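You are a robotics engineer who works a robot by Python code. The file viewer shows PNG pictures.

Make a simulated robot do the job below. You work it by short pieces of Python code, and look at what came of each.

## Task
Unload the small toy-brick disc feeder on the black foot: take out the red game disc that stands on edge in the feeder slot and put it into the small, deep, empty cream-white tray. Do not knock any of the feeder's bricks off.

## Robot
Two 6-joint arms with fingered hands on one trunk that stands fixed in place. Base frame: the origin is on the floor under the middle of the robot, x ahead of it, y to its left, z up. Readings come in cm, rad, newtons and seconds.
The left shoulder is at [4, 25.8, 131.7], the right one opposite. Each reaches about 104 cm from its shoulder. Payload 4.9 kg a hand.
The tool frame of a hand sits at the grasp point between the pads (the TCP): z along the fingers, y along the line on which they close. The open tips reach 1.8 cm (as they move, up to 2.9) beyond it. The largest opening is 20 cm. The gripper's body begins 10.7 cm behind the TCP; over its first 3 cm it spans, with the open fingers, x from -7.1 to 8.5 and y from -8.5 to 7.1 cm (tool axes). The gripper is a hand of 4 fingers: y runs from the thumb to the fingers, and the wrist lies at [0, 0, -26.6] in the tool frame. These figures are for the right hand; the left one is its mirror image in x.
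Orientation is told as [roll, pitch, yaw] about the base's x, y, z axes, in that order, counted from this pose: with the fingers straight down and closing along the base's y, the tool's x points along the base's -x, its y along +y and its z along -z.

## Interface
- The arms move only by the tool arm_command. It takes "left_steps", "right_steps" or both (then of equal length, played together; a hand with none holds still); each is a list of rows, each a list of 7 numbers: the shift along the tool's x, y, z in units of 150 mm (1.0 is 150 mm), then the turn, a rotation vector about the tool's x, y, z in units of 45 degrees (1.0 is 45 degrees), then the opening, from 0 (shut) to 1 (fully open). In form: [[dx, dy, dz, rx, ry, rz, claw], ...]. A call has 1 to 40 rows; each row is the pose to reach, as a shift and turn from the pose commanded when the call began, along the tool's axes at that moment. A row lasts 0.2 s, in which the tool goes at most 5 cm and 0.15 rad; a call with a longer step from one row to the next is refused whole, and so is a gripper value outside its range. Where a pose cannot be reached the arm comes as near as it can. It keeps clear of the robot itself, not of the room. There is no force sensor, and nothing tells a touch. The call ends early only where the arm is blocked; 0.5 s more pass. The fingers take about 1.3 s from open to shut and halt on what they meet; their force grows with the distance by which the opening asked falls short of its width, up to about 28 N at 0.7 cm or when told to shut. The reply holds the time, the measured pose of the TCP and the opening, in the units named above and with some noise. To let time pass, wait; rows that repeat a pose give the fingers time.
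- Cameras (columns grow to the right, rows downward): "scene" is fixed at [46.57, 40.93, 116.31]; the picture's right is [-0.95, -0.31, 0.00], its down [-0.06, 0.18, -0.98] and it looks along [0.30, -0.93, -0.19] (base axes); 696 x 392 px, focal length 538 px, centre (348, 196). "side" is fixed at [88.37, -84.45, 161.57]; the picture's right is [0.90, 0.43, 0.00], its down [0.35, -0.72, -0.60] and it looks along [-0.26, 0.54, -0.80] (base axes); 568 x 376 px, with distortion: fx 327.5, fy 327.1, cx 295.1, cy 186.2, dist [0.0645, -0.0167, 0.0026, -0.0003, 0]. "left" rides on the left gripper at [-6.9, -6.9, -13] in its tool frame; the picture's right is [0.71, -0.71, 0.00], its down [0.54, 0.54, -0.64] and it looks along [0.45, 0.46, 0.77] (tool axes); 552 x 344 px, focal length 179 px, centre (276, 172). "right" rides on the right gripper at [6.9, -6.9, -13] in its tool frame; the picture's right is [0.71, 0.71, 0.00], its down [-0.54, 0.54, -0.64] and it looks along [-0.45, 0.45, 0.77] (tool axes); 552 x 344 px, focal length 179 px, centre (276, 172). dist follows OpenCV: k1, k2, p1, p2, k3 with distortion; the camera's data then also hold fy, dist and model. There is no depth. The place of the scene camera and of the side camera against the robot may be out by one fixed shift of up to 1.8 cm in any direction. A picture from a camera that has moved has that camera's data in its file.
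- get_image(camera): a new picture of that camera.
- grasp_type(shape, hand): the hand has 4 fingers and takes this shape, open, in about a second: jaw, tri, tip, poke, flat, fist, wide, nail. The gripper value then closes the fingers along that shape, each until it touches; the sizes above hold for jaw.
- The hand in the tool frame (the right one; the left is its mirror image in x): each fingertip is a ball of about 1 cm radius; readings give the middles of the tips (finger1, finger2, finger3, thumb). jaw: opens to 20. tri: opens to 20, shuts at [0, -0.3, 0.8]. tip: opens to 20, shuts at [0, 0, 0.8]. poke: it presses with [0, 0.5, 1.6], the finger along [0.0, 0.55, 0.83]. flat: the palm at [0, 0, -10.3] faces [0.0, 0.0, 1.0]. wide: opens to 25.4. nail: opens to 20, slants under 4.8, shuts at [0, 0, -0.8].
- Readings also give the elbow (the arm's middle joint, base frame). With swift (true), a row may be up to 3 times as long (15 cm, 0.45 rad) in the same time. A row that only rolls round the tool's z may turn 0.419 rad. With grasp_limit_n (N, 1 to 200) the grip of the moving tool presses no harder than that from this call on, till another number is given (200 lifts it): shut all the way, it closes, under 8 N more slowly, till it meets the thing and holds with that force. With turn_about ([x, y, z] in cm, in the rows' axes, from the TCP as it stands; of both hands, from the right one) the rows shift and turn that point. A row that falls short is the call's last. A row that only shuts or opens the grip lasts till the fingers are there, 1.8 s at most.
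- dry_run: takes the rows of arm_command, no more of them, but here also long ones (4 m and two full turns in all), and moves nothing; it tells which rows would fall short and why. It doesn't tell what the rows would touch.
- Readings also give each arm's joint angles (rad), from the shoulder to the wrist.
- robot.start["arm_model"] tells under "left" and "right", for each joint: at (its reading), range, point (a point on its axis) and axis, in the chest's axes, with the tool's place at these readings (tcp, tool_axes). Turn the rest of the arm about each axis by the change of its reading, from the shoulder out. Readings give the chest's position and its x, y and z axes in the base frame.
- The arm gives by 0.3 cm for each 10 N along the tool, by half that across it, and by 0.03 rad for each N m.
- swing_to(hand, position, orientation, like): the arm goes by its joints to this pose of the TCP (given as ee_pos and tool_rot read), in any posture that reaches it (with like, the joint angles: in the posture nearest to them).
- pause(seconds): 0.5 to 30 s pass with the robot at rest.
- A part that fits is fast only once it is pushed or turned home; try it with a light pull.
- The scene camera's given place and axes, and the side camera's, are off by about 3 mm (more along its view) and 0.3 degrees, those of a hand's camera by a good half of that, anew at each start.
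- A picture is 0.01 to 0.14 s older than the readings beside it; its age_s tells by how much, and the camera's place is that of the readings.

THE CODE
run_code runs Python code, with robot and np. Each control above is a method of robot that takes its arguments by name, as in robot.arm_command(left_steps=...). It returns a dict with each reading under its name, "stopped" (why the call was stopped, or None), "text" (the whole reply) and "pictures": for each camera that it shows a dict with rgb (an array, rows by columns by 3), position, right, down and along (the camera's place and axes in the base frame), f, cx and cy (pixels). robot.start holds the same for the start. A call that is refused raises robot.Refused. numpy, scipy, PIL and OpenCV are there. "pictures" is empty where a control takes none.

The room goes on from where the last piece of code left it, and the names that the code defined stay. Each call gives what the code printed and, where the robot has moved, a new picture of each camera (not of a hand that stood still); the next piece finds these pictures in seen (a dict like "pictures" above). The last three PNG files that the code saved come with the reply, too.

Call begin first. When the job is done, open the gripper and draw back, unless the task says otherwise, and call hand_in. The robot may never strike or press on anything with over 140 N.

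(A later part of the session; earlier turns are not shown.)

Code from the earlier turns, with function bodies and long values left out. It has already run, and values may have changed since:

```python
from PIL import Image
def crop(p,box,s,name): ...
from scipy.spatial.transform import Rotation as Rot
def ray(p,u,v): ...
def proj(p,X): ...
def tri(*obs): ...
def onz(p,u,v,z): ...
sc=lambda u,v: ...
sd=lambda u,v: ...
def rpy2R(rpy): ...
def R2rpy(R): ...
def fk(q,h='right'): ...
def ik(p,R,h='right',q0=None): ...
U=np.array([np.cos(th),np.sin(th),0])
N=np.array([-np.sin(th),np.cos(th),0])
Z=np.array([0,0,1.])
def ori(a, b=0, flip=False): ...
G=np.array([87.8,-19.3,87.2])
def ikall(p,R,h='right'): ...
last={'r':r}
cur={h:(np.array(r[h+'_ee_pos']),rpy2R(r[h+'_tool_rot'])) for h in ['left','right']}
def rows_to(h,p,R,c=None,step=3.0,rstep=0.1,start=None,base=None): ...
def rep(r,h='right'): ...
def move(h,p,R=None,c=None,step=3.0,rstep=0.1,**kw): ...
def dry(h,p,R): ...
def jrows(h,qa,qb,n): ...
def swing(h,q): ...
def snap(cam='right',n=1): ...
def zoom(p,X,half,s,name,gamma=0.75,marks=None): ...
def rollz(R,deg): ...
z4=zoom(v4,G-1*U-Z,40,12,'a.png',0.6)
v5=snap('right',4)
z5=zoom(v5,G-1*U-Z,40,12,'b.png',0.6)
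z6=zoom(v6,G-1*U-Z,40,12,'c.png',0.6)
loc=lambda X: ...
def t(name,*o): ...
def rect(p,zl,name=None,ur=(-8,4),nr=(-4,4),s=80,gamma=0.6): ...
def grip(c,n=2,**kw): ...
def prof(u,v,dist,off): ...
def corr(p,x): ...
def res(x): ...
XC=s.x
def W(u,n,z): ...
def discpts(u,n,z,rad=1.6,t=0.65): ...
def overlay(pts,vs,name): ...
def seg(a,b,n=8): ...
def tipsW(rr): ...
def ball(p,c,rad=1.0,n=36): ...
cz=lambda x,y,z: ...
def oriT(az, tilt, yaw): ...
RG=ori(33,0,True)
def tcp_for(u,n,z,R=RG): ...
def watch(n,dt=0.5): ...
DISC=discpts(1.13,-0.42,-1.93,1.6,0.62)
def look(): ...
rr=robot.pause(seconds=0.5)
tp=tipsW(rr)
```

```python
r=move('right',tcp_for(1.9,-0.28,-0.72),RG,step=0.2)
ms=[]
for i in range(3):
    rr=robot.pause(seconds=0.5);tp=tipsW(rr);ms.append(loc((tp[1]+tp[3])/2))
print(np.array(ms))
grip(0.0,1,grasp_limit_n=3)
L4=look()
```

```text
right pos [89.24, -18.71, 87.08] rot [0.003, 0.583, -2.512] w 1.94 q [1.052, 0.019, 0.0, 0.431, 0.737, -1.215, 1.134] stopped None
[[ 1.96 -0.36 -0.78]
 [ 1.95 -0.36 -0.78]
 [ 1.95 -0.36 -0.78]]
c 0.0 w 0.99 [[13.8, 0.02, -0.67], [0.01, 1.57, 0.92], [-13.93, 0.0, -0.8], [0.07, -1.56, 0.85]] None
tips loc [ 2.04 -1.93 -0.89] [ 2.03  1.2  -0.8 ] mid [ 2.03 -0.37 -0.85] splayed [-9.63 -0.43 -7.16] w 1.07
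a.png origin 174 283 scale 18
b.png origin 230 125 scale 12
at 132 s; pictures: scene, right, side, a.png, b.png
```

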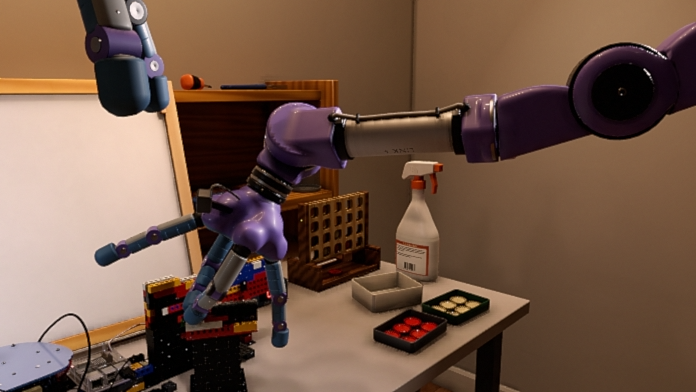

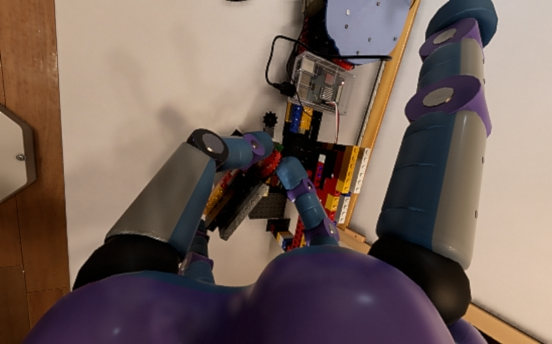

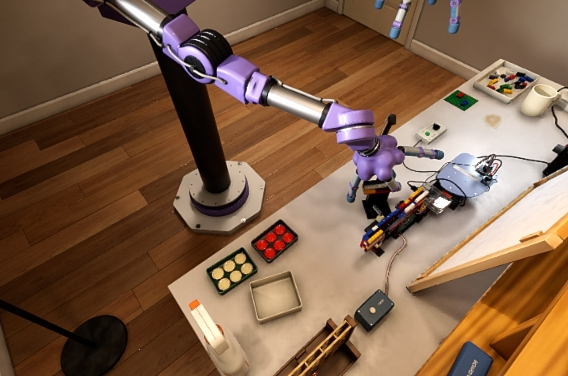

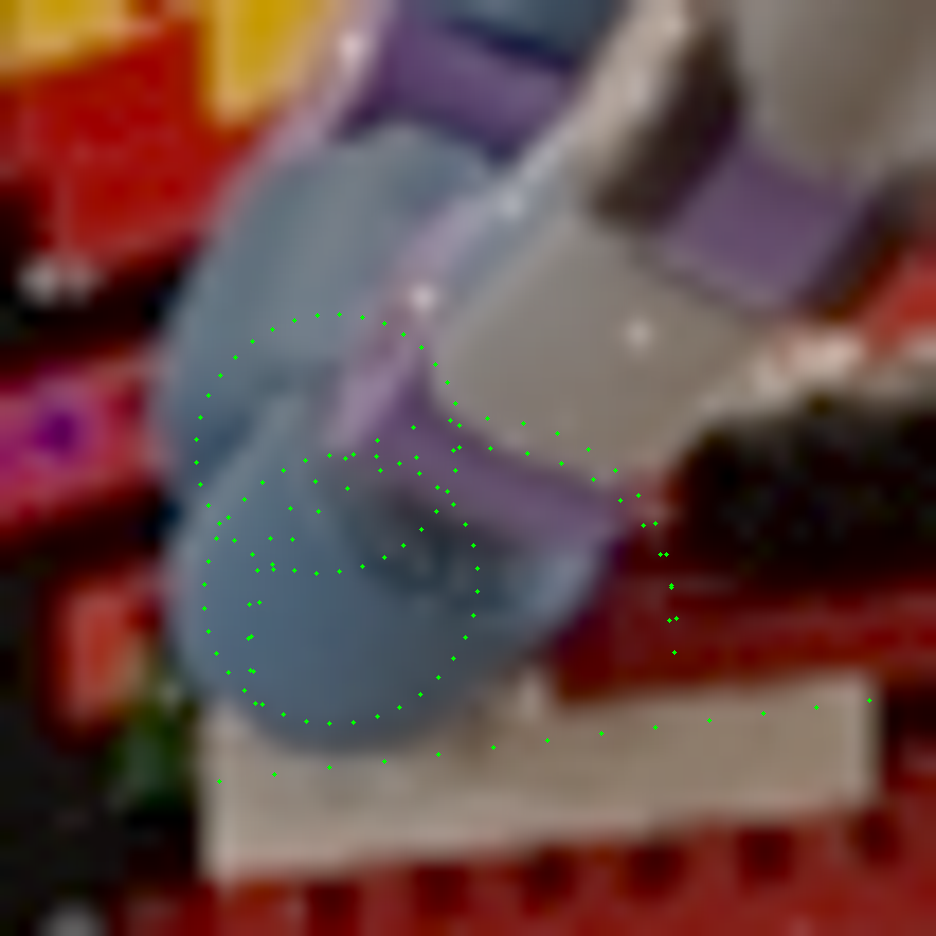

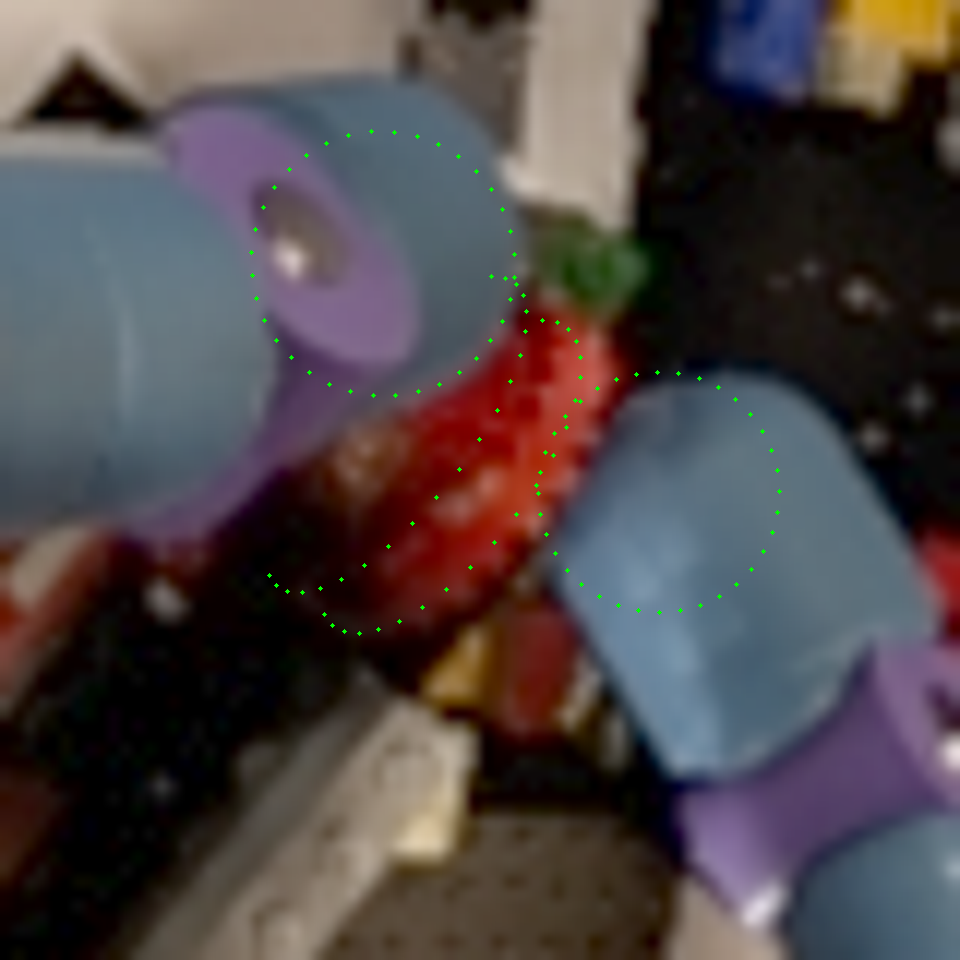

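```python
grip(0.1,3)
r=move('right',tcp_for(1.9,-0.28,-0.3),RG,step=0.2)
L5=look()
zoom(L5[0],W(-2,0,-5),60,8,'c.png',0.55)
```

```text
c 0.1 w 1.99 [[14.54, -0.03, -1.28], [-0.03, 1.83, 0.79], [-14.57, -0.05, -1.3], [0.04, -1.94, 0.82]] None
right pos [89.13, -18.7, 87.55] rot [0.005, 0.583, -2.511] w 1.99 q [1.044, 0.019, 0.0, 0.459, 0.738, -1.236, 1.15] stopped None
tips loc [ 1.84 -2.11 -0.37] [ 1.9   1.66 -0.37] mid [ 1.87 -0.23 -0.37] splayed [-11.46  -0.33  -6.64] w 1.99
a.png origin 174 283 scale 18
b.png origin 229 125 scale 12
c.png origin 164 277 scale 8
at 135 s; pictures: scene, right, side, a.png, b.png, c.png
```

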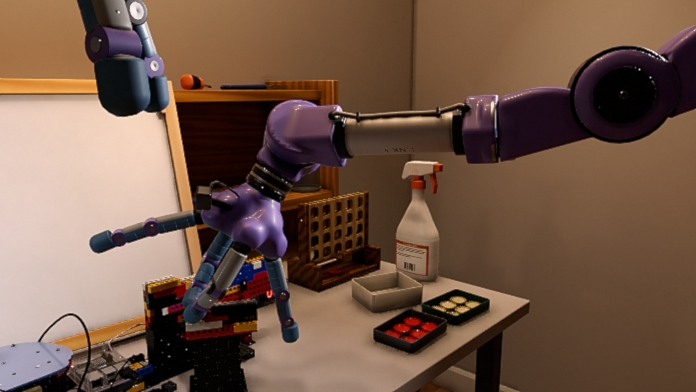

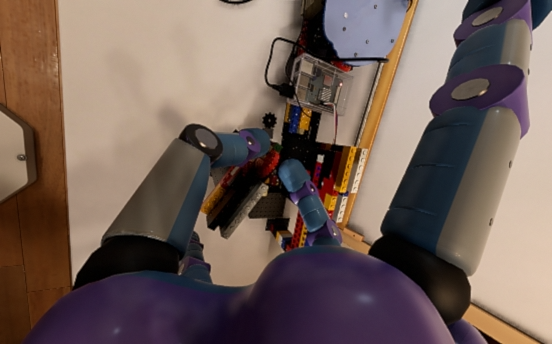

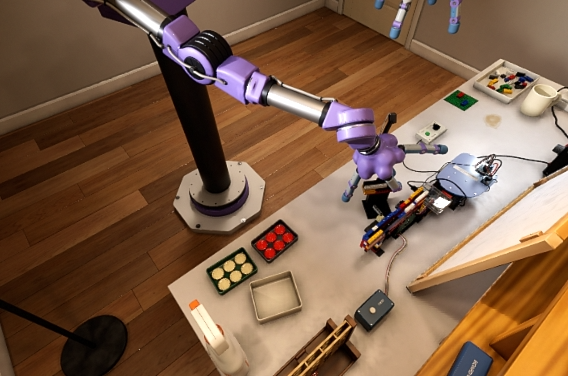

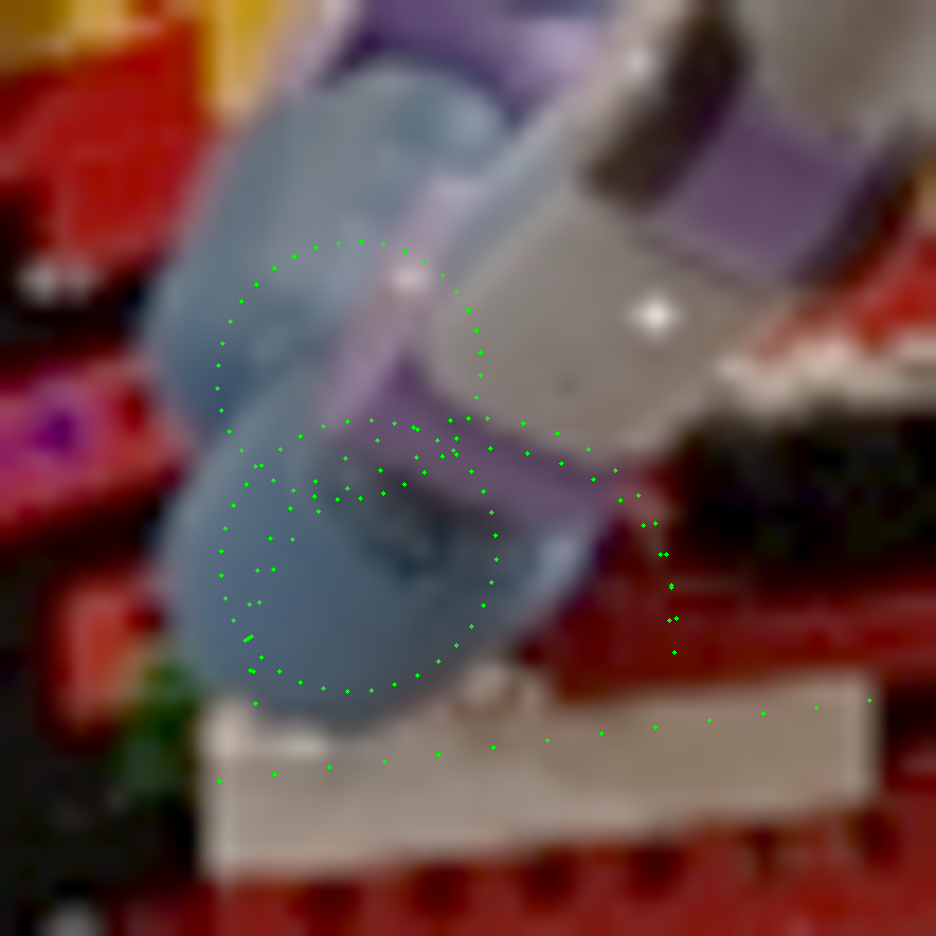

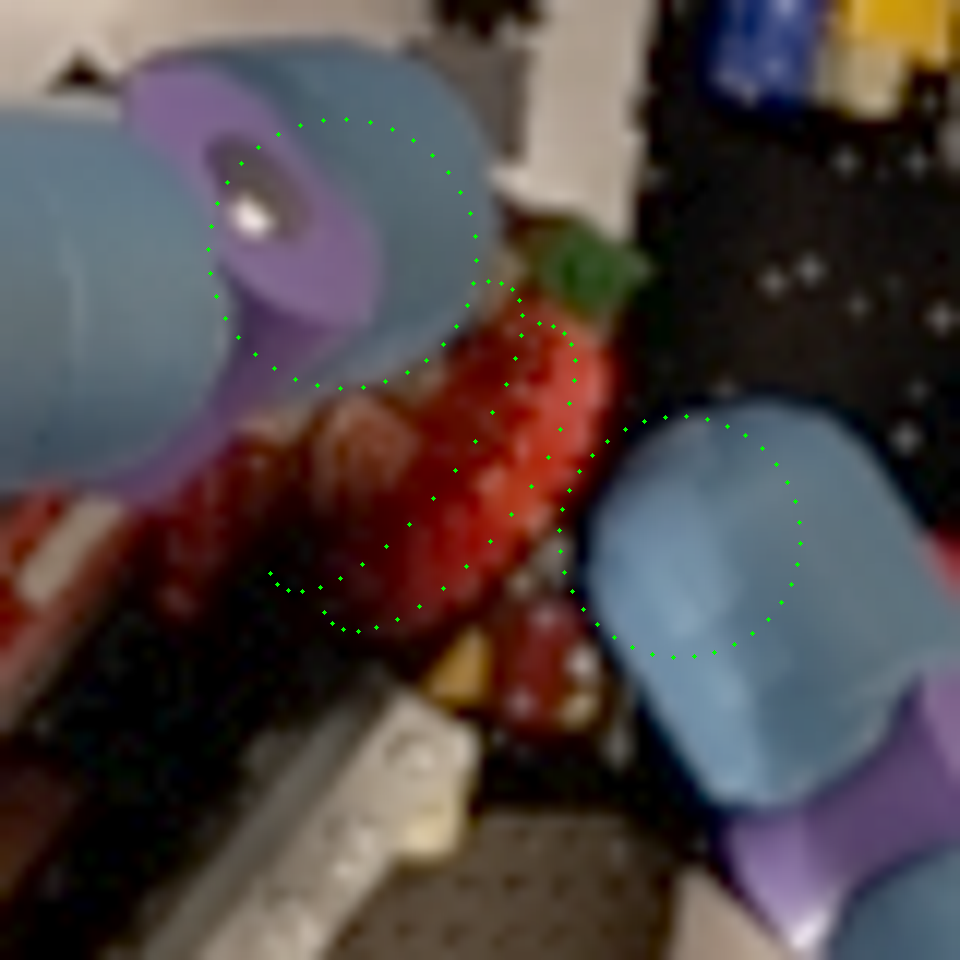

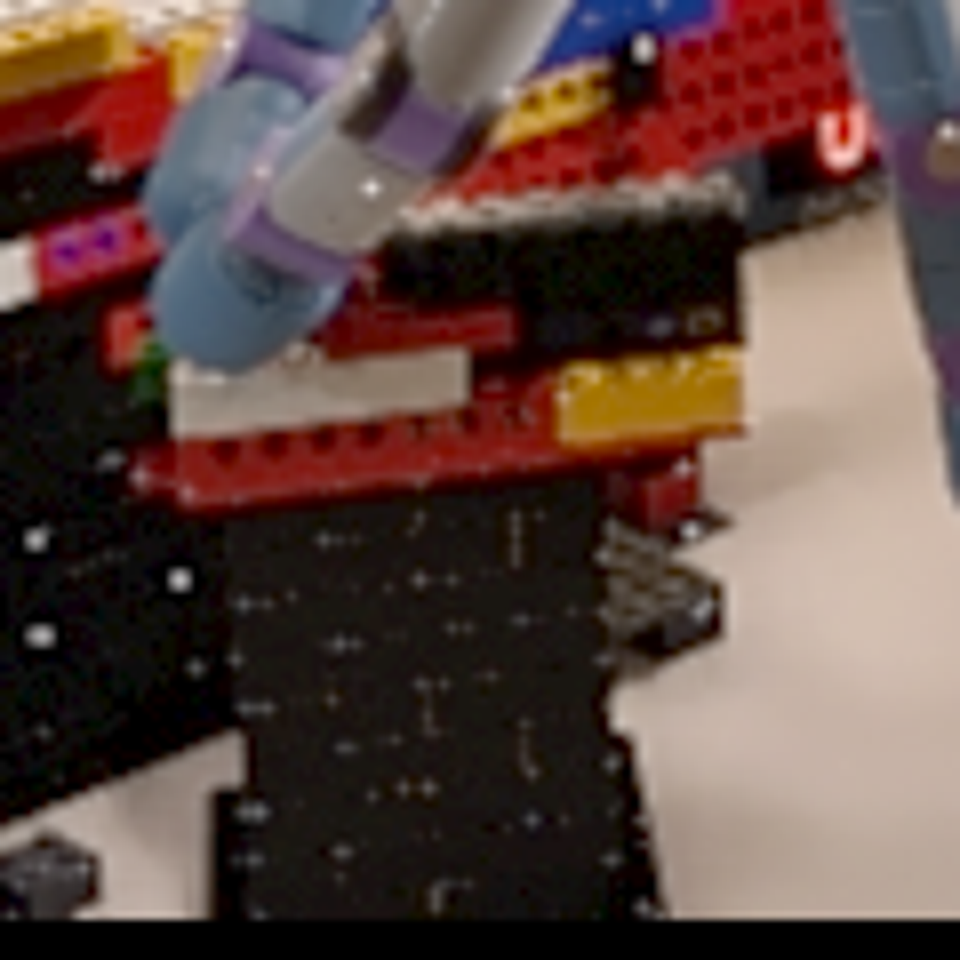

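```python
r=move('right',tcp_for(1.9,-0.6,1.5),RG,step=0.5)
r=move('right',G+[0,0,5],ori(32,0,True),step=1.5)
grip(0.55,2)
w4=snap('right',4);y4=zoom(w4,G-1*U-Z,40,12,'a.png',0.6)
r=move('right',G+[0,0,6]-5*N,c=0.6);robot.pause(seconds=0.5)
w5=snap('right',4);y5=zoom(w5,G-1*U-Z,40,12,'b.png',0.6)
r=move('right',G+[0,0,6]+5*N);robot.pause(seconds=0.5)
w6=snap('right',4);y6=zoom(w6,G-1*U-Z,40,12,'c.png',0.6)
```

```text
right pos [89.32, -19.11, 89.34] rot [0.004, 0.581, -2.512] w 1.99 q [1.042, 0.023, 0.0, 0.51, 0.75, -1.292, 1.185] stopped None
right pos [87.82, -19.58, 92.29] rot [0.01, 0.56, -2.515] w 1.99 q [0.956, 0.026, 0.0, 0.745, 0.78, -1.484, 1.323] stopped None
c 0.55 w 10.96 [[14.54, -0.03, -1.28], [-0.1, 6.47, 0.85], [-14.57, -0.05, -1.3], [-0.07, -6.51, 0.86]] None
a.png origin 211 118 scale 12
right pos [90.78, -23.45, 93.4] rot [0.004, 0.562, -2.51] w 11.96 q [1.199, 0.079, 0.0, 0.314, 0.784, -1.295, 1.124] stopped None
b.png origin 175 90 scale 12
right pos [84.87, -15.3, 93.18] rot [0.007, 0.562, -2.514] w 11.96 q [0.841, -0.037, 0.0, 0.974, 0.763, -1.606, 1.449] stopped None
c.png origin 237 136 scale 12
at 141 s; pictures: scene, right, side, a.png, b.png, c.png
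```

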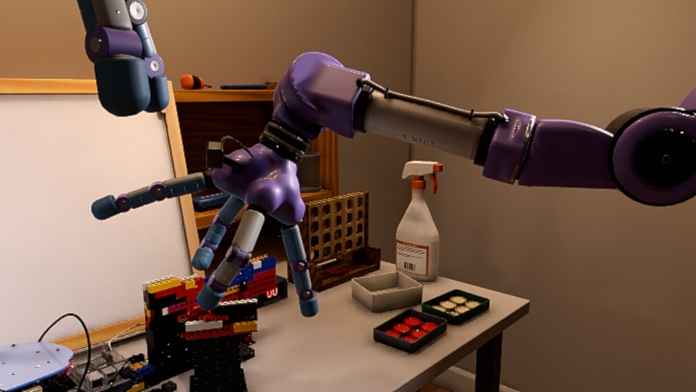

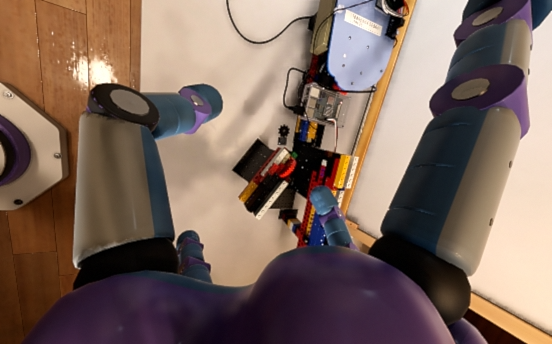

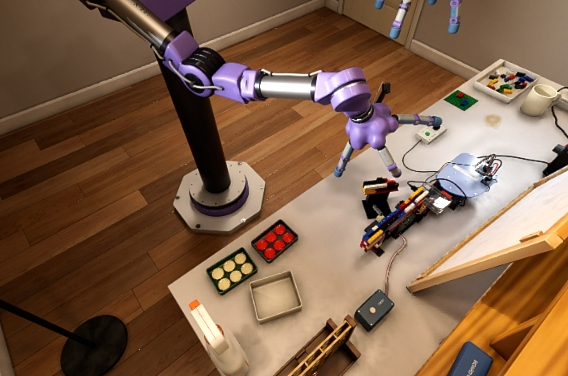

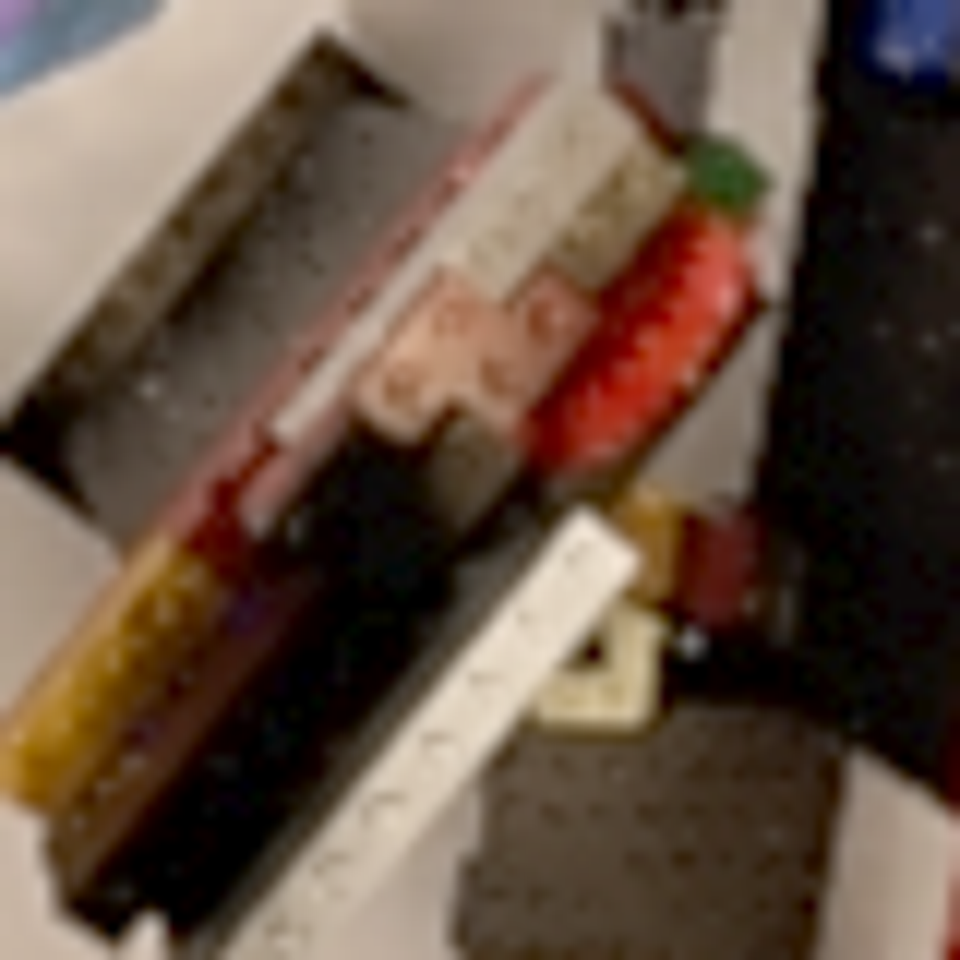

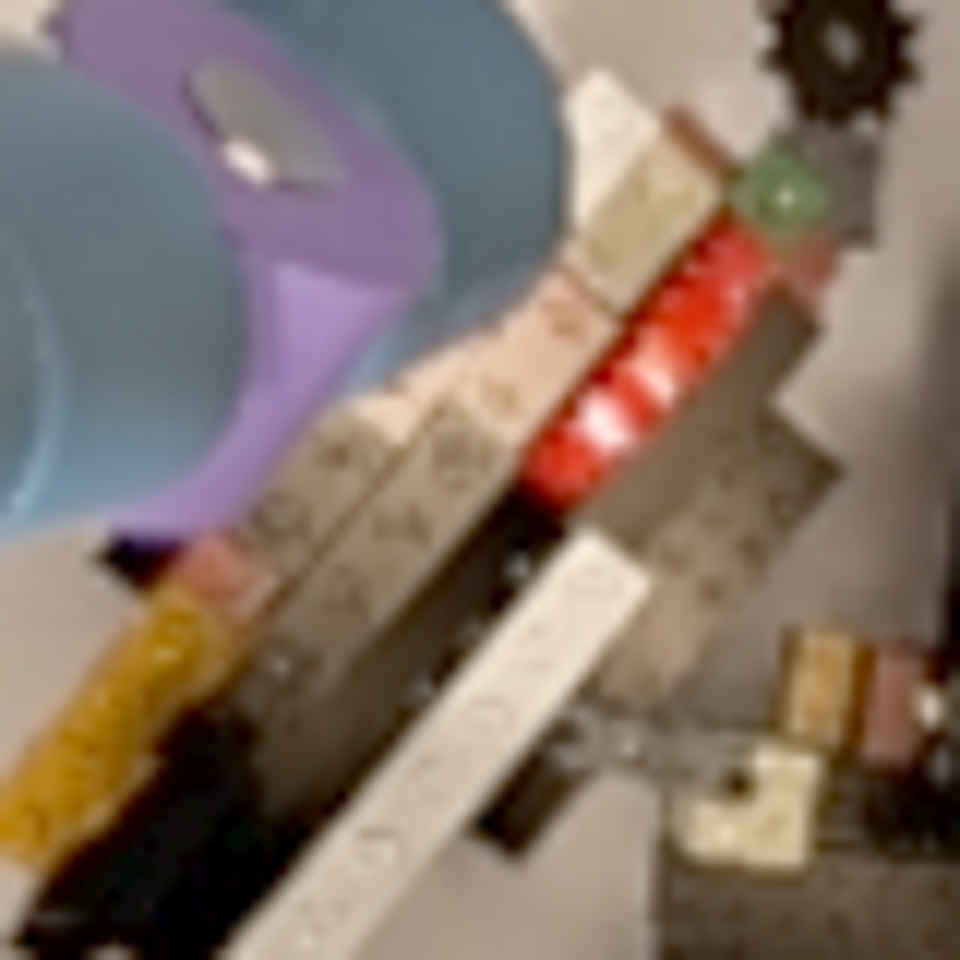

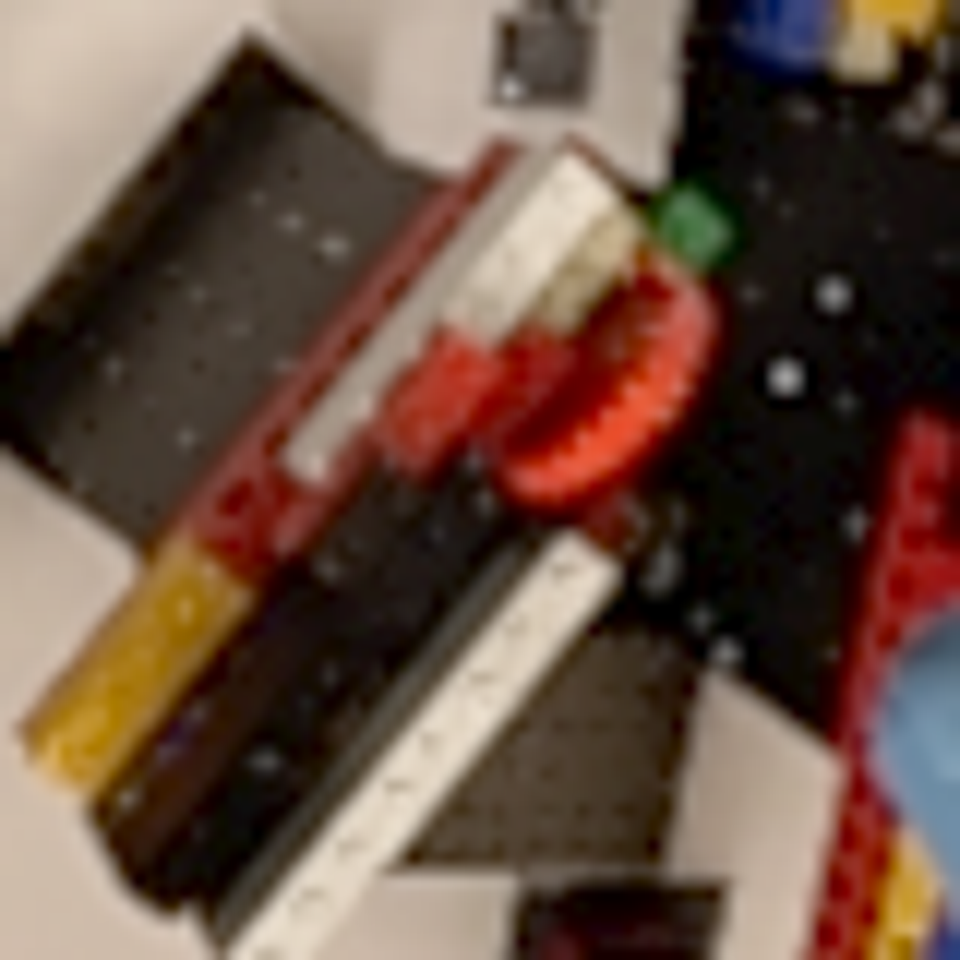

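```python
def at(o,zl): return loc(onz(corr(o[0],XC),o[1],o[2],G[2]+zl))[:2]
for n,zl,old,new in [('green',-2.32,[z4(722,160),z5(748,160),z6(690,150)],[y4(728,178),y5(785,195),y6(695,225)]),
 ('wi',-0.5,[z4(582,503),z5(563,502),z6(567,503)],[y4(583,505),y5(588,530),y6(570,532)]),
 ('wo',-0.5,[z4(637,548),z5(627,550),z6(622,545)],[y4(642,555),y5(652,580),y6(625,572)])]:
    a=np.array([at(o,zl) for o in old]);b=np.array([at(o,zl) for o in new]);print(n,a.mean(0),b.mean(0),(b-a))
Image.fromarray(np.vstack([rect(corr(v,XC),-0.5,nr=(-3,3),ur=(-8,5),s=70) for v in [v5,w5,w4]])).save('a.png')
```

```text
green [ 3.4  -0.43] [ 3.31 -0.82] [[-0.06 -0.24]
 [-0.1  -0.39]
 [-0.12 -0.56]]
wi [-0.53 -0.75] [-0.61 -1.01] [[ 0.04 -0.09]
 [-0.1  -0.25]
 [-0.16 -0.45]]
wo [-0.54 -1.54] [-0.62 -1.85] [[ 0.03 -0.16]
 [-0.12 -0.25]
 [-0.14 -0.51]]
at 141 s; pictures: a.png
```

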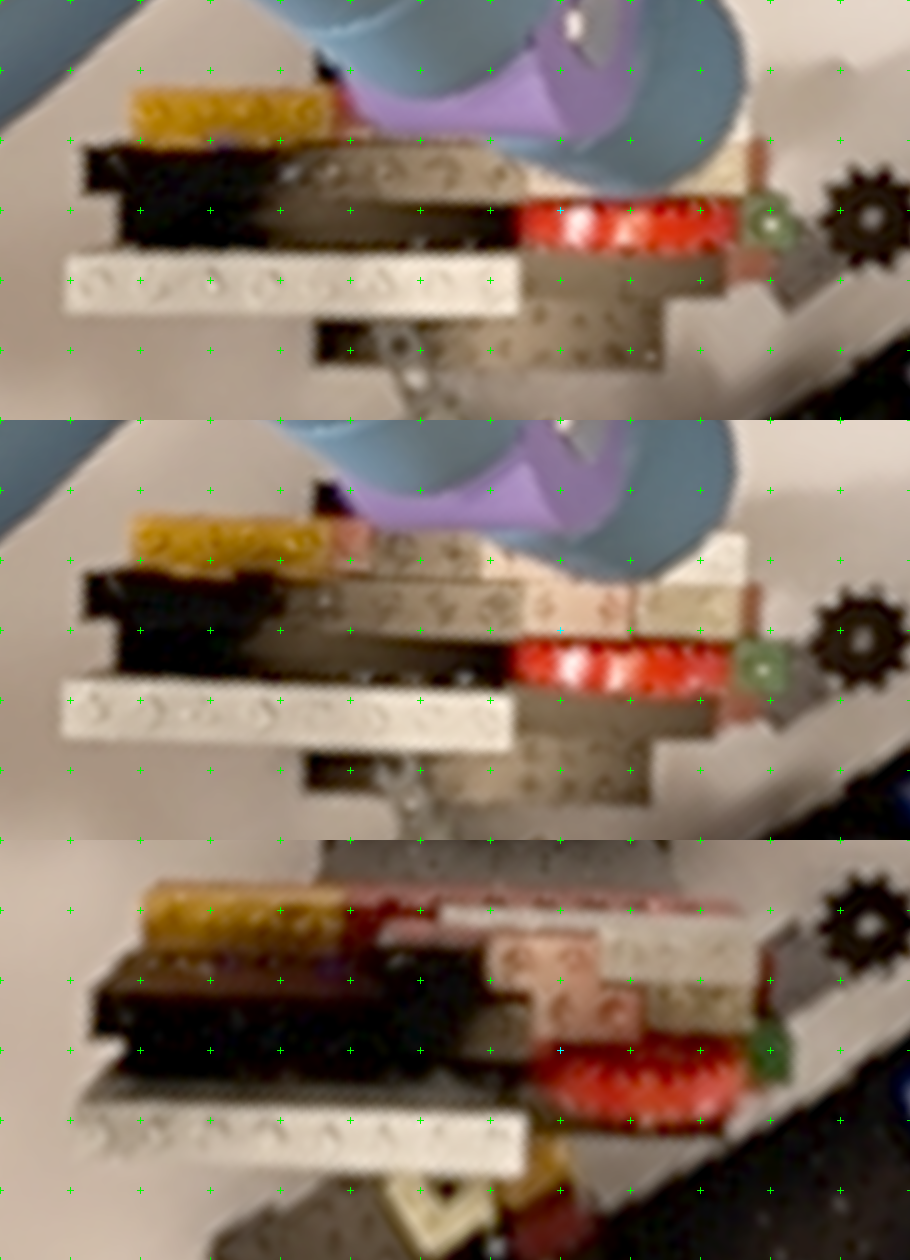

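```python
RG=Rot.from_euler('z',-1.8,degrees=True).as_matrix()@ori(33,0,True)
DISC=discpts(1.05,-0.76,-1.93,1.6,0.62)
r=move('right',tcp_for(1.75,-0.72,5,RG),RG,step=2)
grip(0.1,3)
r=move('right',tcp_for(1.75,-0.70,1.0,RG),RG,step=1)
r=move('right',tcp_for(1.72,-0.66,-0.38,RG),RG,step=0.3)
L6=look()
```

```text
right pos [89.35, -19.09, 93.06] rot [0.001, 0.577, -2.544] w 11.97 q [1.014, 0.021, 0.0, 0.651, 0.759, -1.417, 1.312] stopped None
c 0.1 w 2.13 [[13.41, -0.01, -0.42], [0.02, 1.71, 0.55], [-13.49, 0.06, -0.32], [0.02, -1.7, 0.52]] None
right pos [89.37, -19.03, 88.97] rot [0.001, 0.578, -2.544] w 1.99 q [1.025, 0.019, 0.0, 0.532, 0.73, -1.288, 1.225] stopped None
right pos [89.27, -19.08, 87.64] rot [0.004, 0.578, -2.544] w 1.99 q [1.037, 0.019, 0.0, 0.475, 0.719, -1.236, 1.189] stopped None
tips loc [ 1.63 -2.59 -0.27] [ 1.78  1.28 -0.24] mid [ 1.7  -0.65 -0.25] splayed [-11.62  -0.36  -6.41] w 1.99
a.png origin 174 283 scale 18
b.png origin 228 120 scale 12
at 148 s; pictures: scene, right, side, a.png, b.png
```

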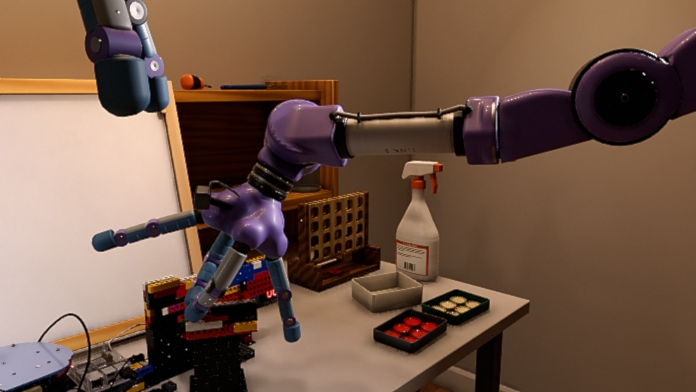

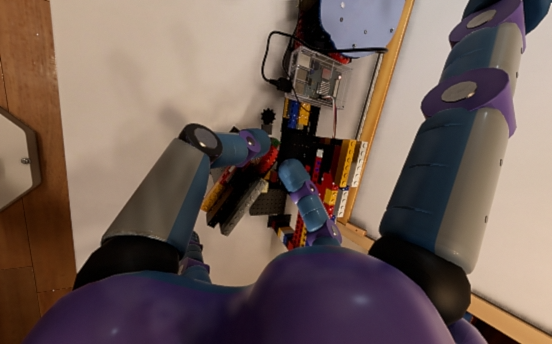

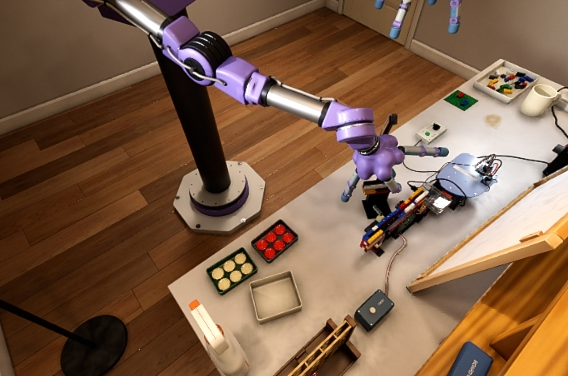

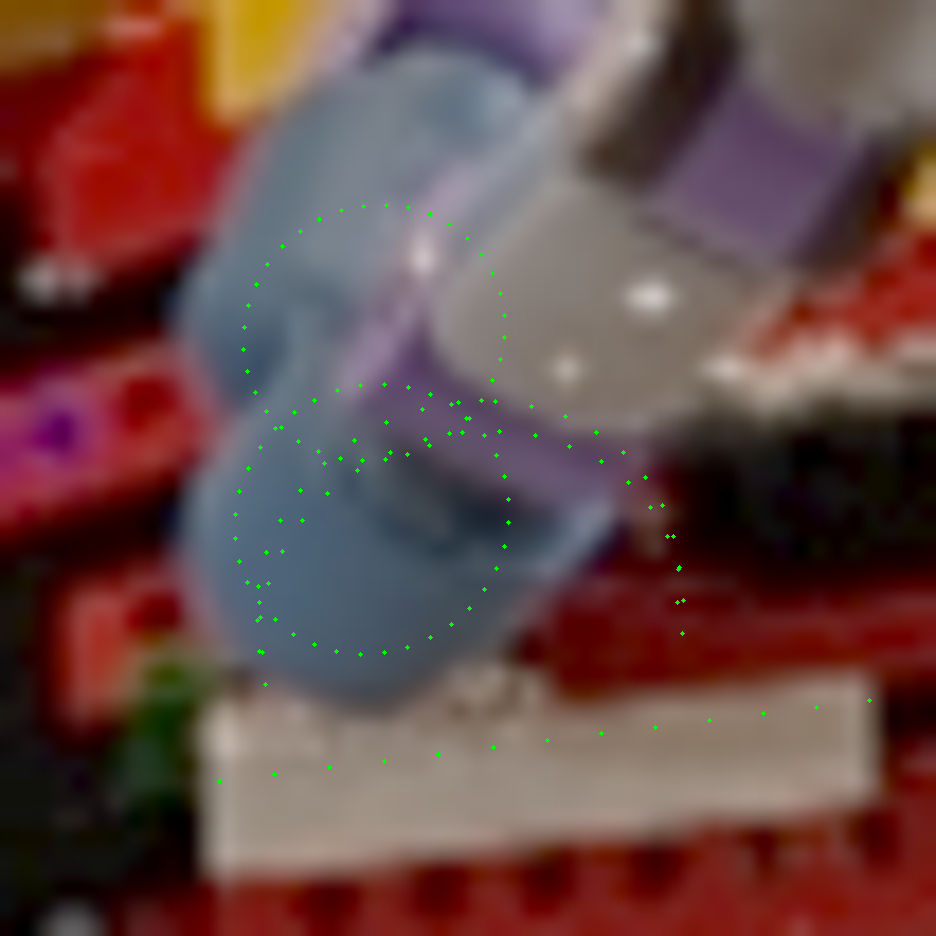

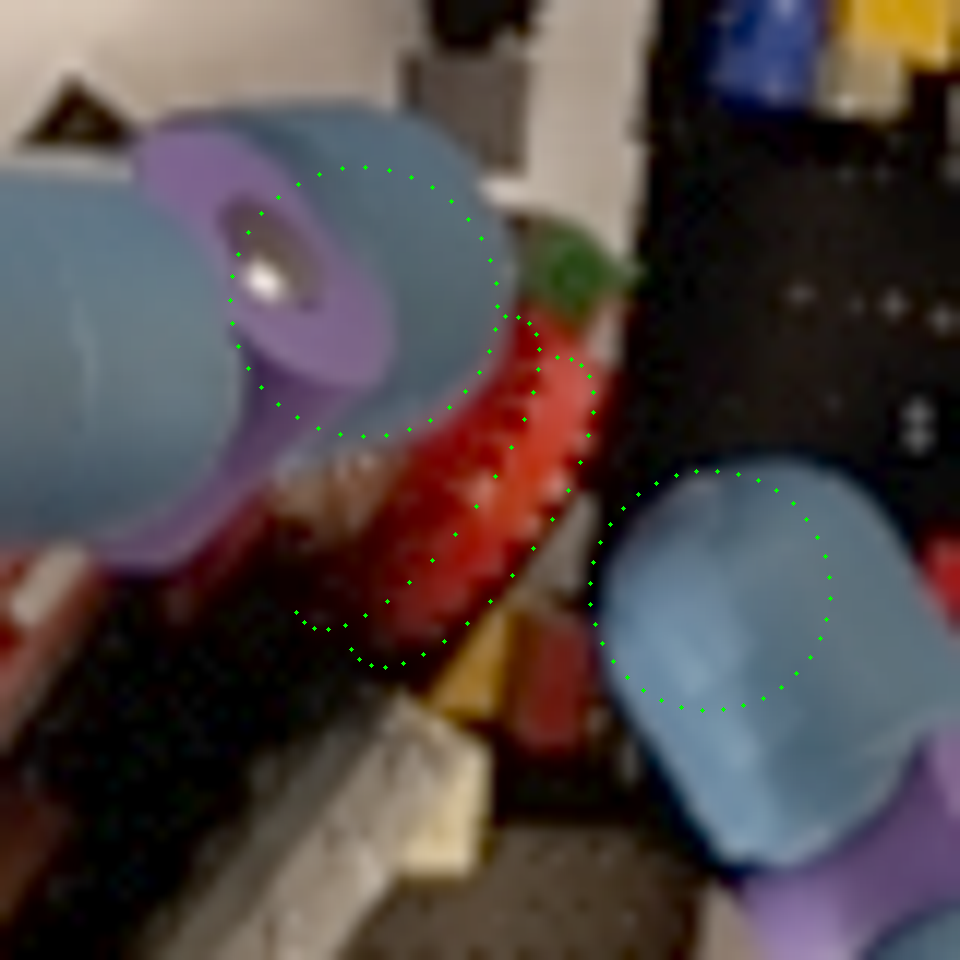

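```python
r=move('right',tcp_for(1.72,-0.68,-0.47,RG),RG,step=0.3)
robot.pause(seconds=0.5)
grip(0.0,1,grasp_limit_n=3)
L7=look()
```

```text
right pos [89.34, -19.2, 87.4] rot [0.002, 0.577, -2.543] w 1.99 q [1.037, 0.019, 0.0, 0.469, 0.719, -1.23, 1.185] stopped None
c 0.0 w 0.15 [[13.98, 0.02, -0.77], [-0.04, 1.04, 0.99], [-13.93, -0.06, -0.71], [-0.01, -1.09, 0.8]] None
tips loc [ 1.8  -1.88 -0.64] [ 1.77  0.25 -0.47] mid [ 1.78 -0.81 -0.55] splayed [-9.89 -0.52 -6.73] w 0.08
a.png origin 174 283 scale 18
b.png origin 229 120 scale 12
at 151 s; pictures: scene, right, side, a.png, b.png
```

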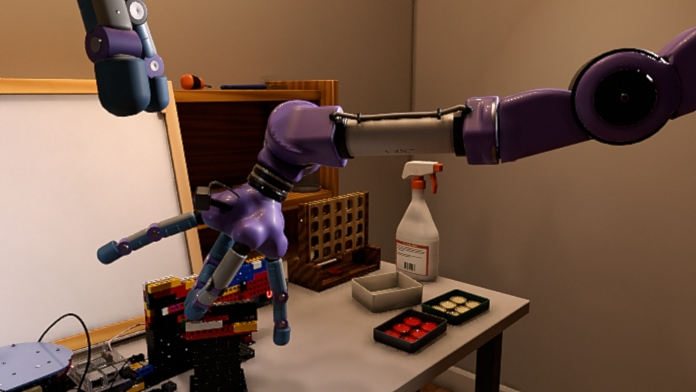

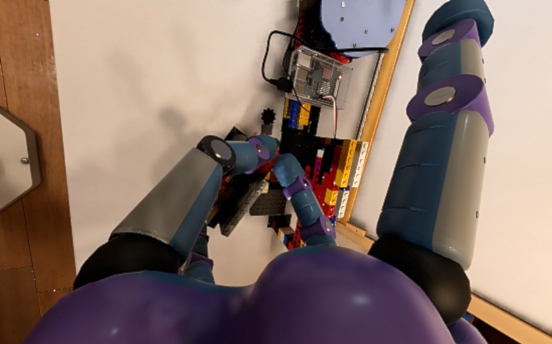

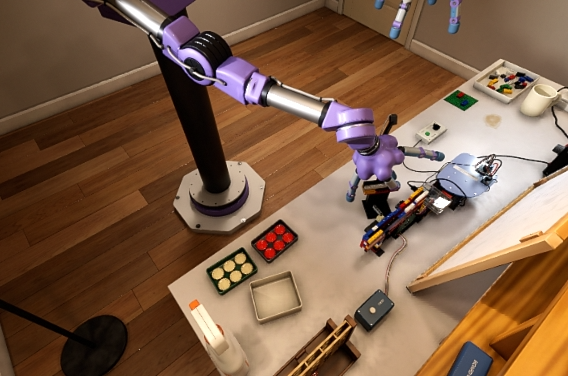

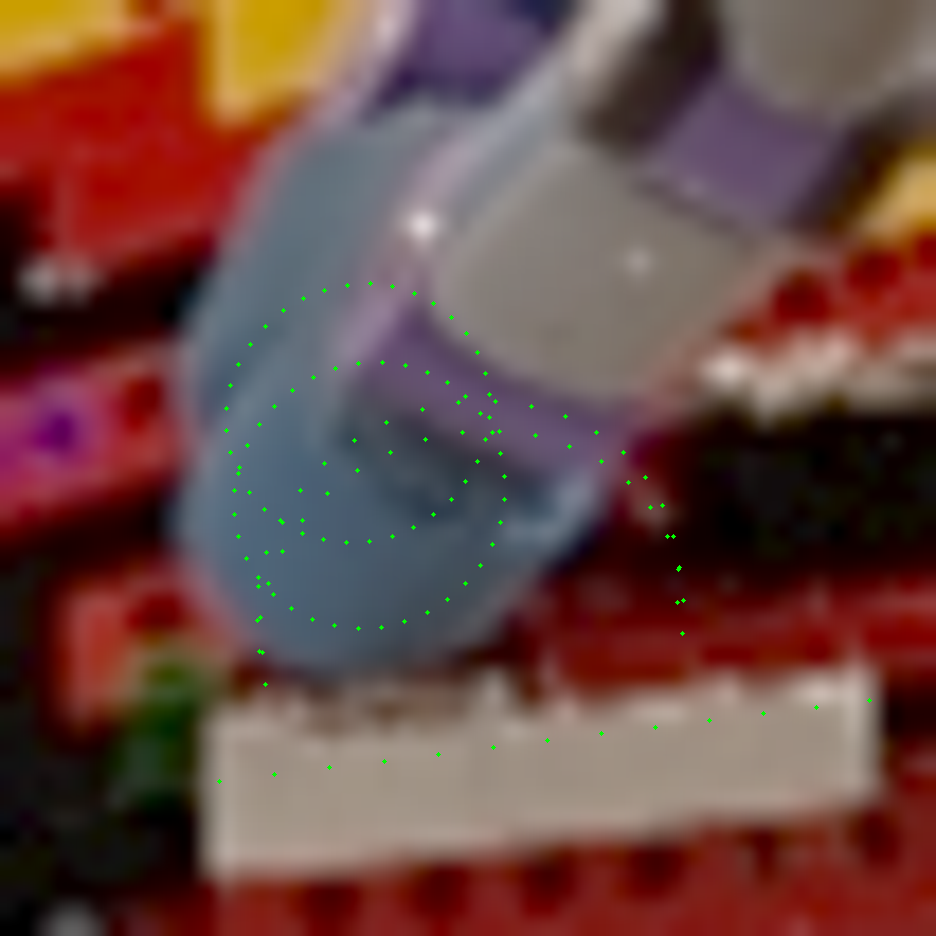

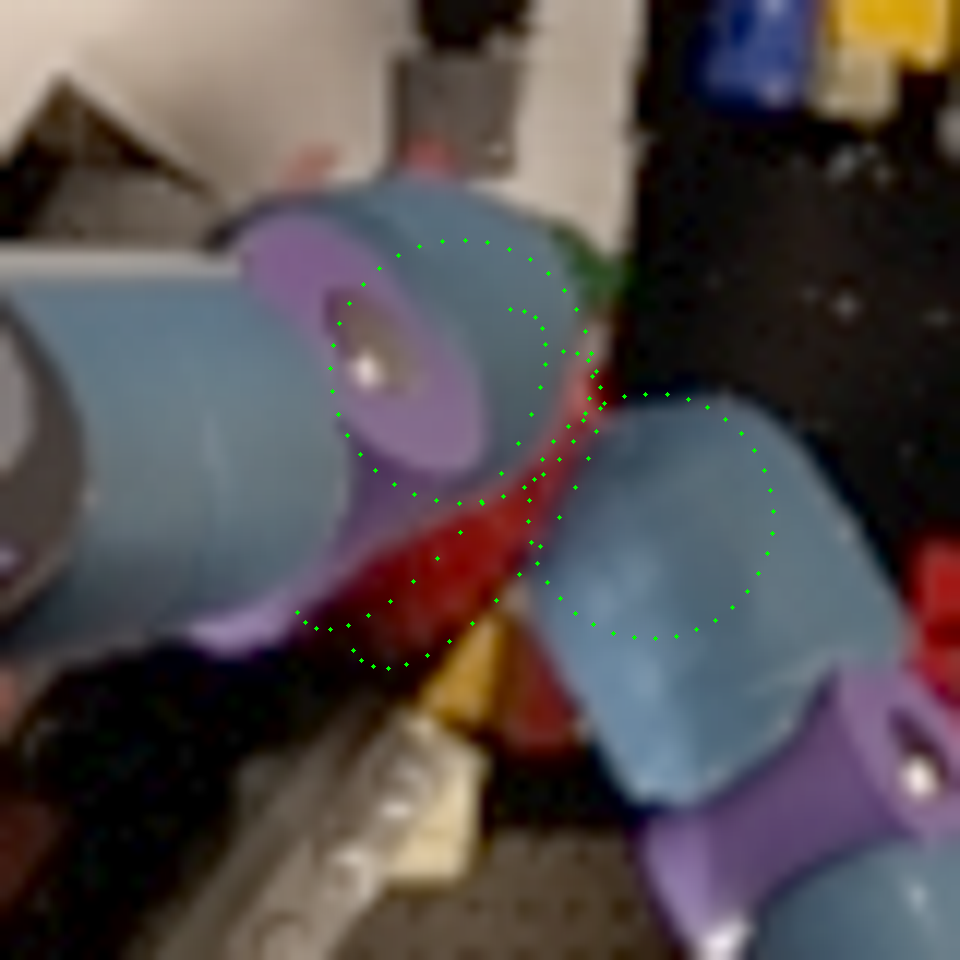

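```python
r=move('right',tcp_for(1.72,-0.68,0.75,RG),RG,step=0.2)
DISC=discpts(1.05,-0.76,-1.93+1.22,1.6,0.62)
L8=look();print(L8[2]['right_fingertips'])
```

```text
right pos [89.36, -19.06, 88.67] rot [0.003, 0.577, -2.543] w 0.08 q [1.025, 0.019, 0.0, 0.525, 0.728, -1.278, 1.22] stopped None
tips loc [ 1.88 -1.76  0.6 ] [1.85 0.37 0.77] mid [ 1.87 -0.7   0.69] splayed [-9.78 -0.43 -5.55] w 0.08
a.png origin 174 283 scale 18
b.png origin 224 118 scale 12
[[13.11, -0.01, -0.3], [-0.04, 1.04, 0.99], [-13.19, -0.01, -0.23], [-0.01, -1.09, 0.8]]
at 153 s; pictures: scene, right, side, a.png, b.png
```

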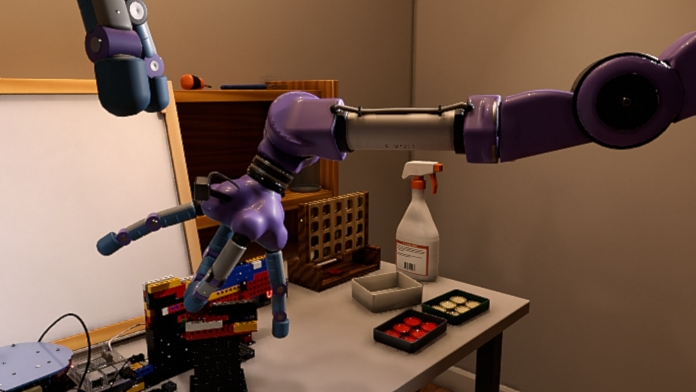

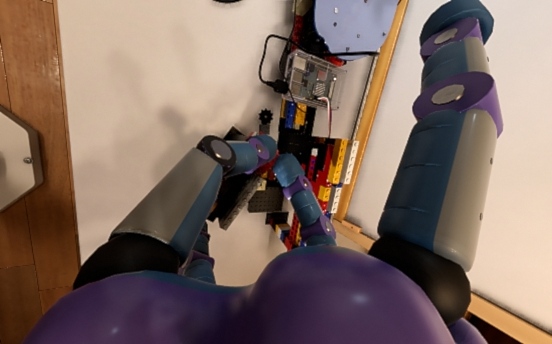

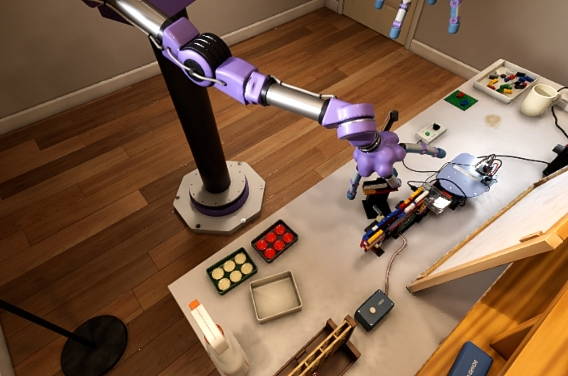

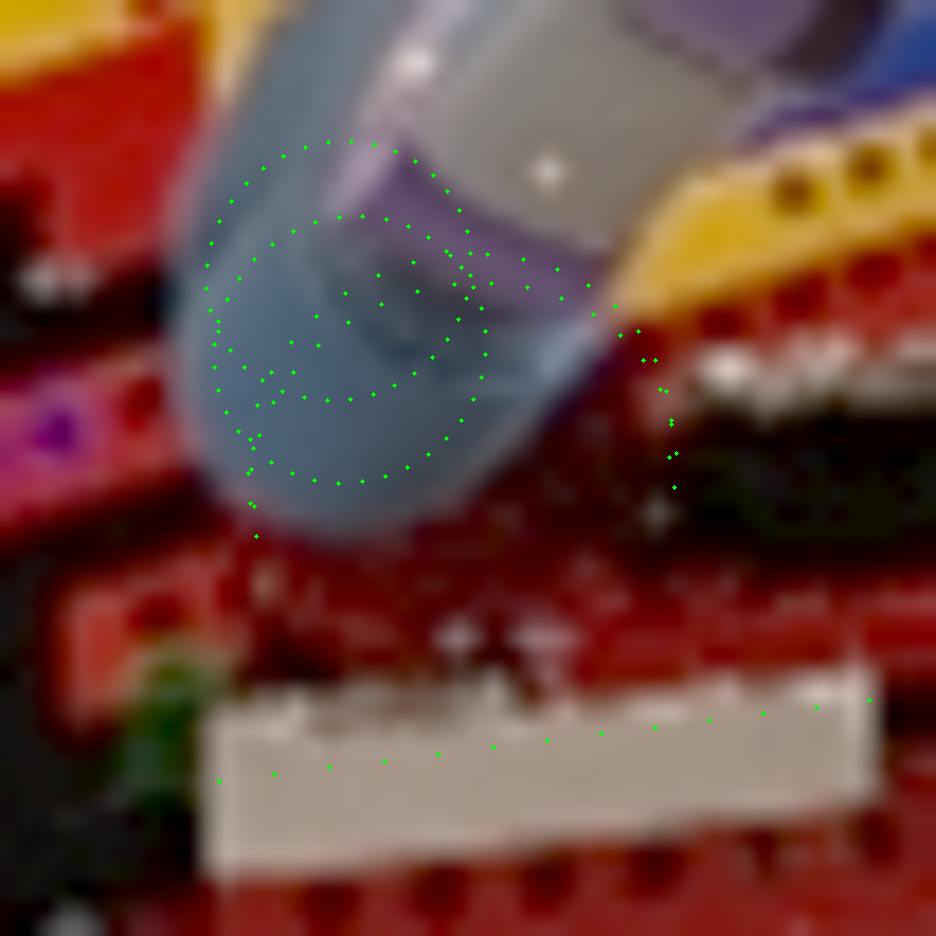

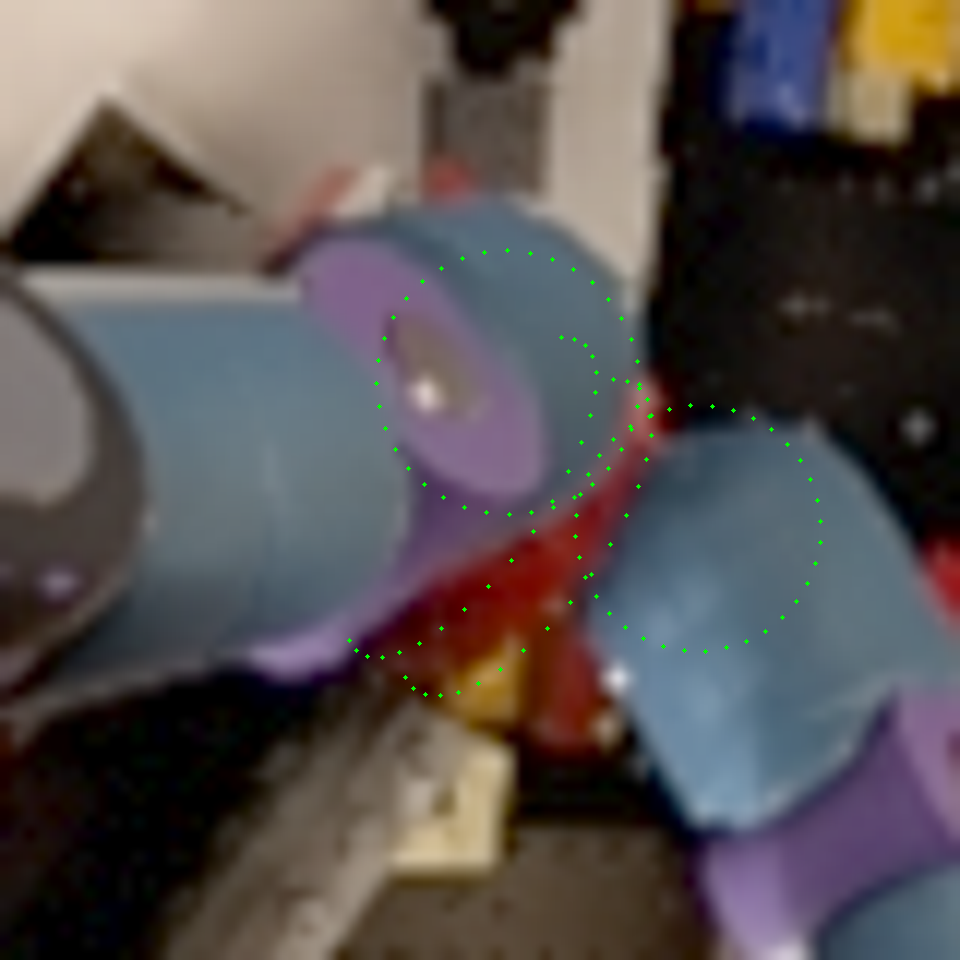

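```python
r=move('right',tcp_for(1.72,-0.68,3.5,RG),RG,step=0.3)
r=move('right',tcp_for(1.2,-0.68,7.5,RG),RG,step=0.6)
rr=robot.pause(seconds=0.5);print(rr['right_width'],rr['right_fingertips'])
ps=corr(snap('scene',4),XC);ph=corr(snap('right',3),XC)
zoom(ps,W(-1,0,2.5),55,9,'a.png',0.55)
zoom(ph,cur['right'][0],50,10,'b.png',0.6)
```

```text
right pos [89.37, -19.16, 91.27] rot [0.003, 0.577, -2.543] w 0.13 q [1.012, 0.019, 0.0, 0.616, 0.745, -1.37, 1.283] stopped None
right pos [88.85, -19.44, 95.46] rot [0.003, 0.577, -2.543] w 0.13 q [0.993, 0.026, 0.0, 0.75, 0.787, -1.508, 1.372] stopped None
0.13 [[13.11, -0.01, -0.3], [-0.04, 1.04, 0.99], [-13.19, -0.01, -0.23], [-0.01, -1.09, 0.8]]
a.png origin 159 232 scale 9
b.png origin 224 112 scale 10
at 158 s; pictures: scene, right, side, a.png, b.png
```

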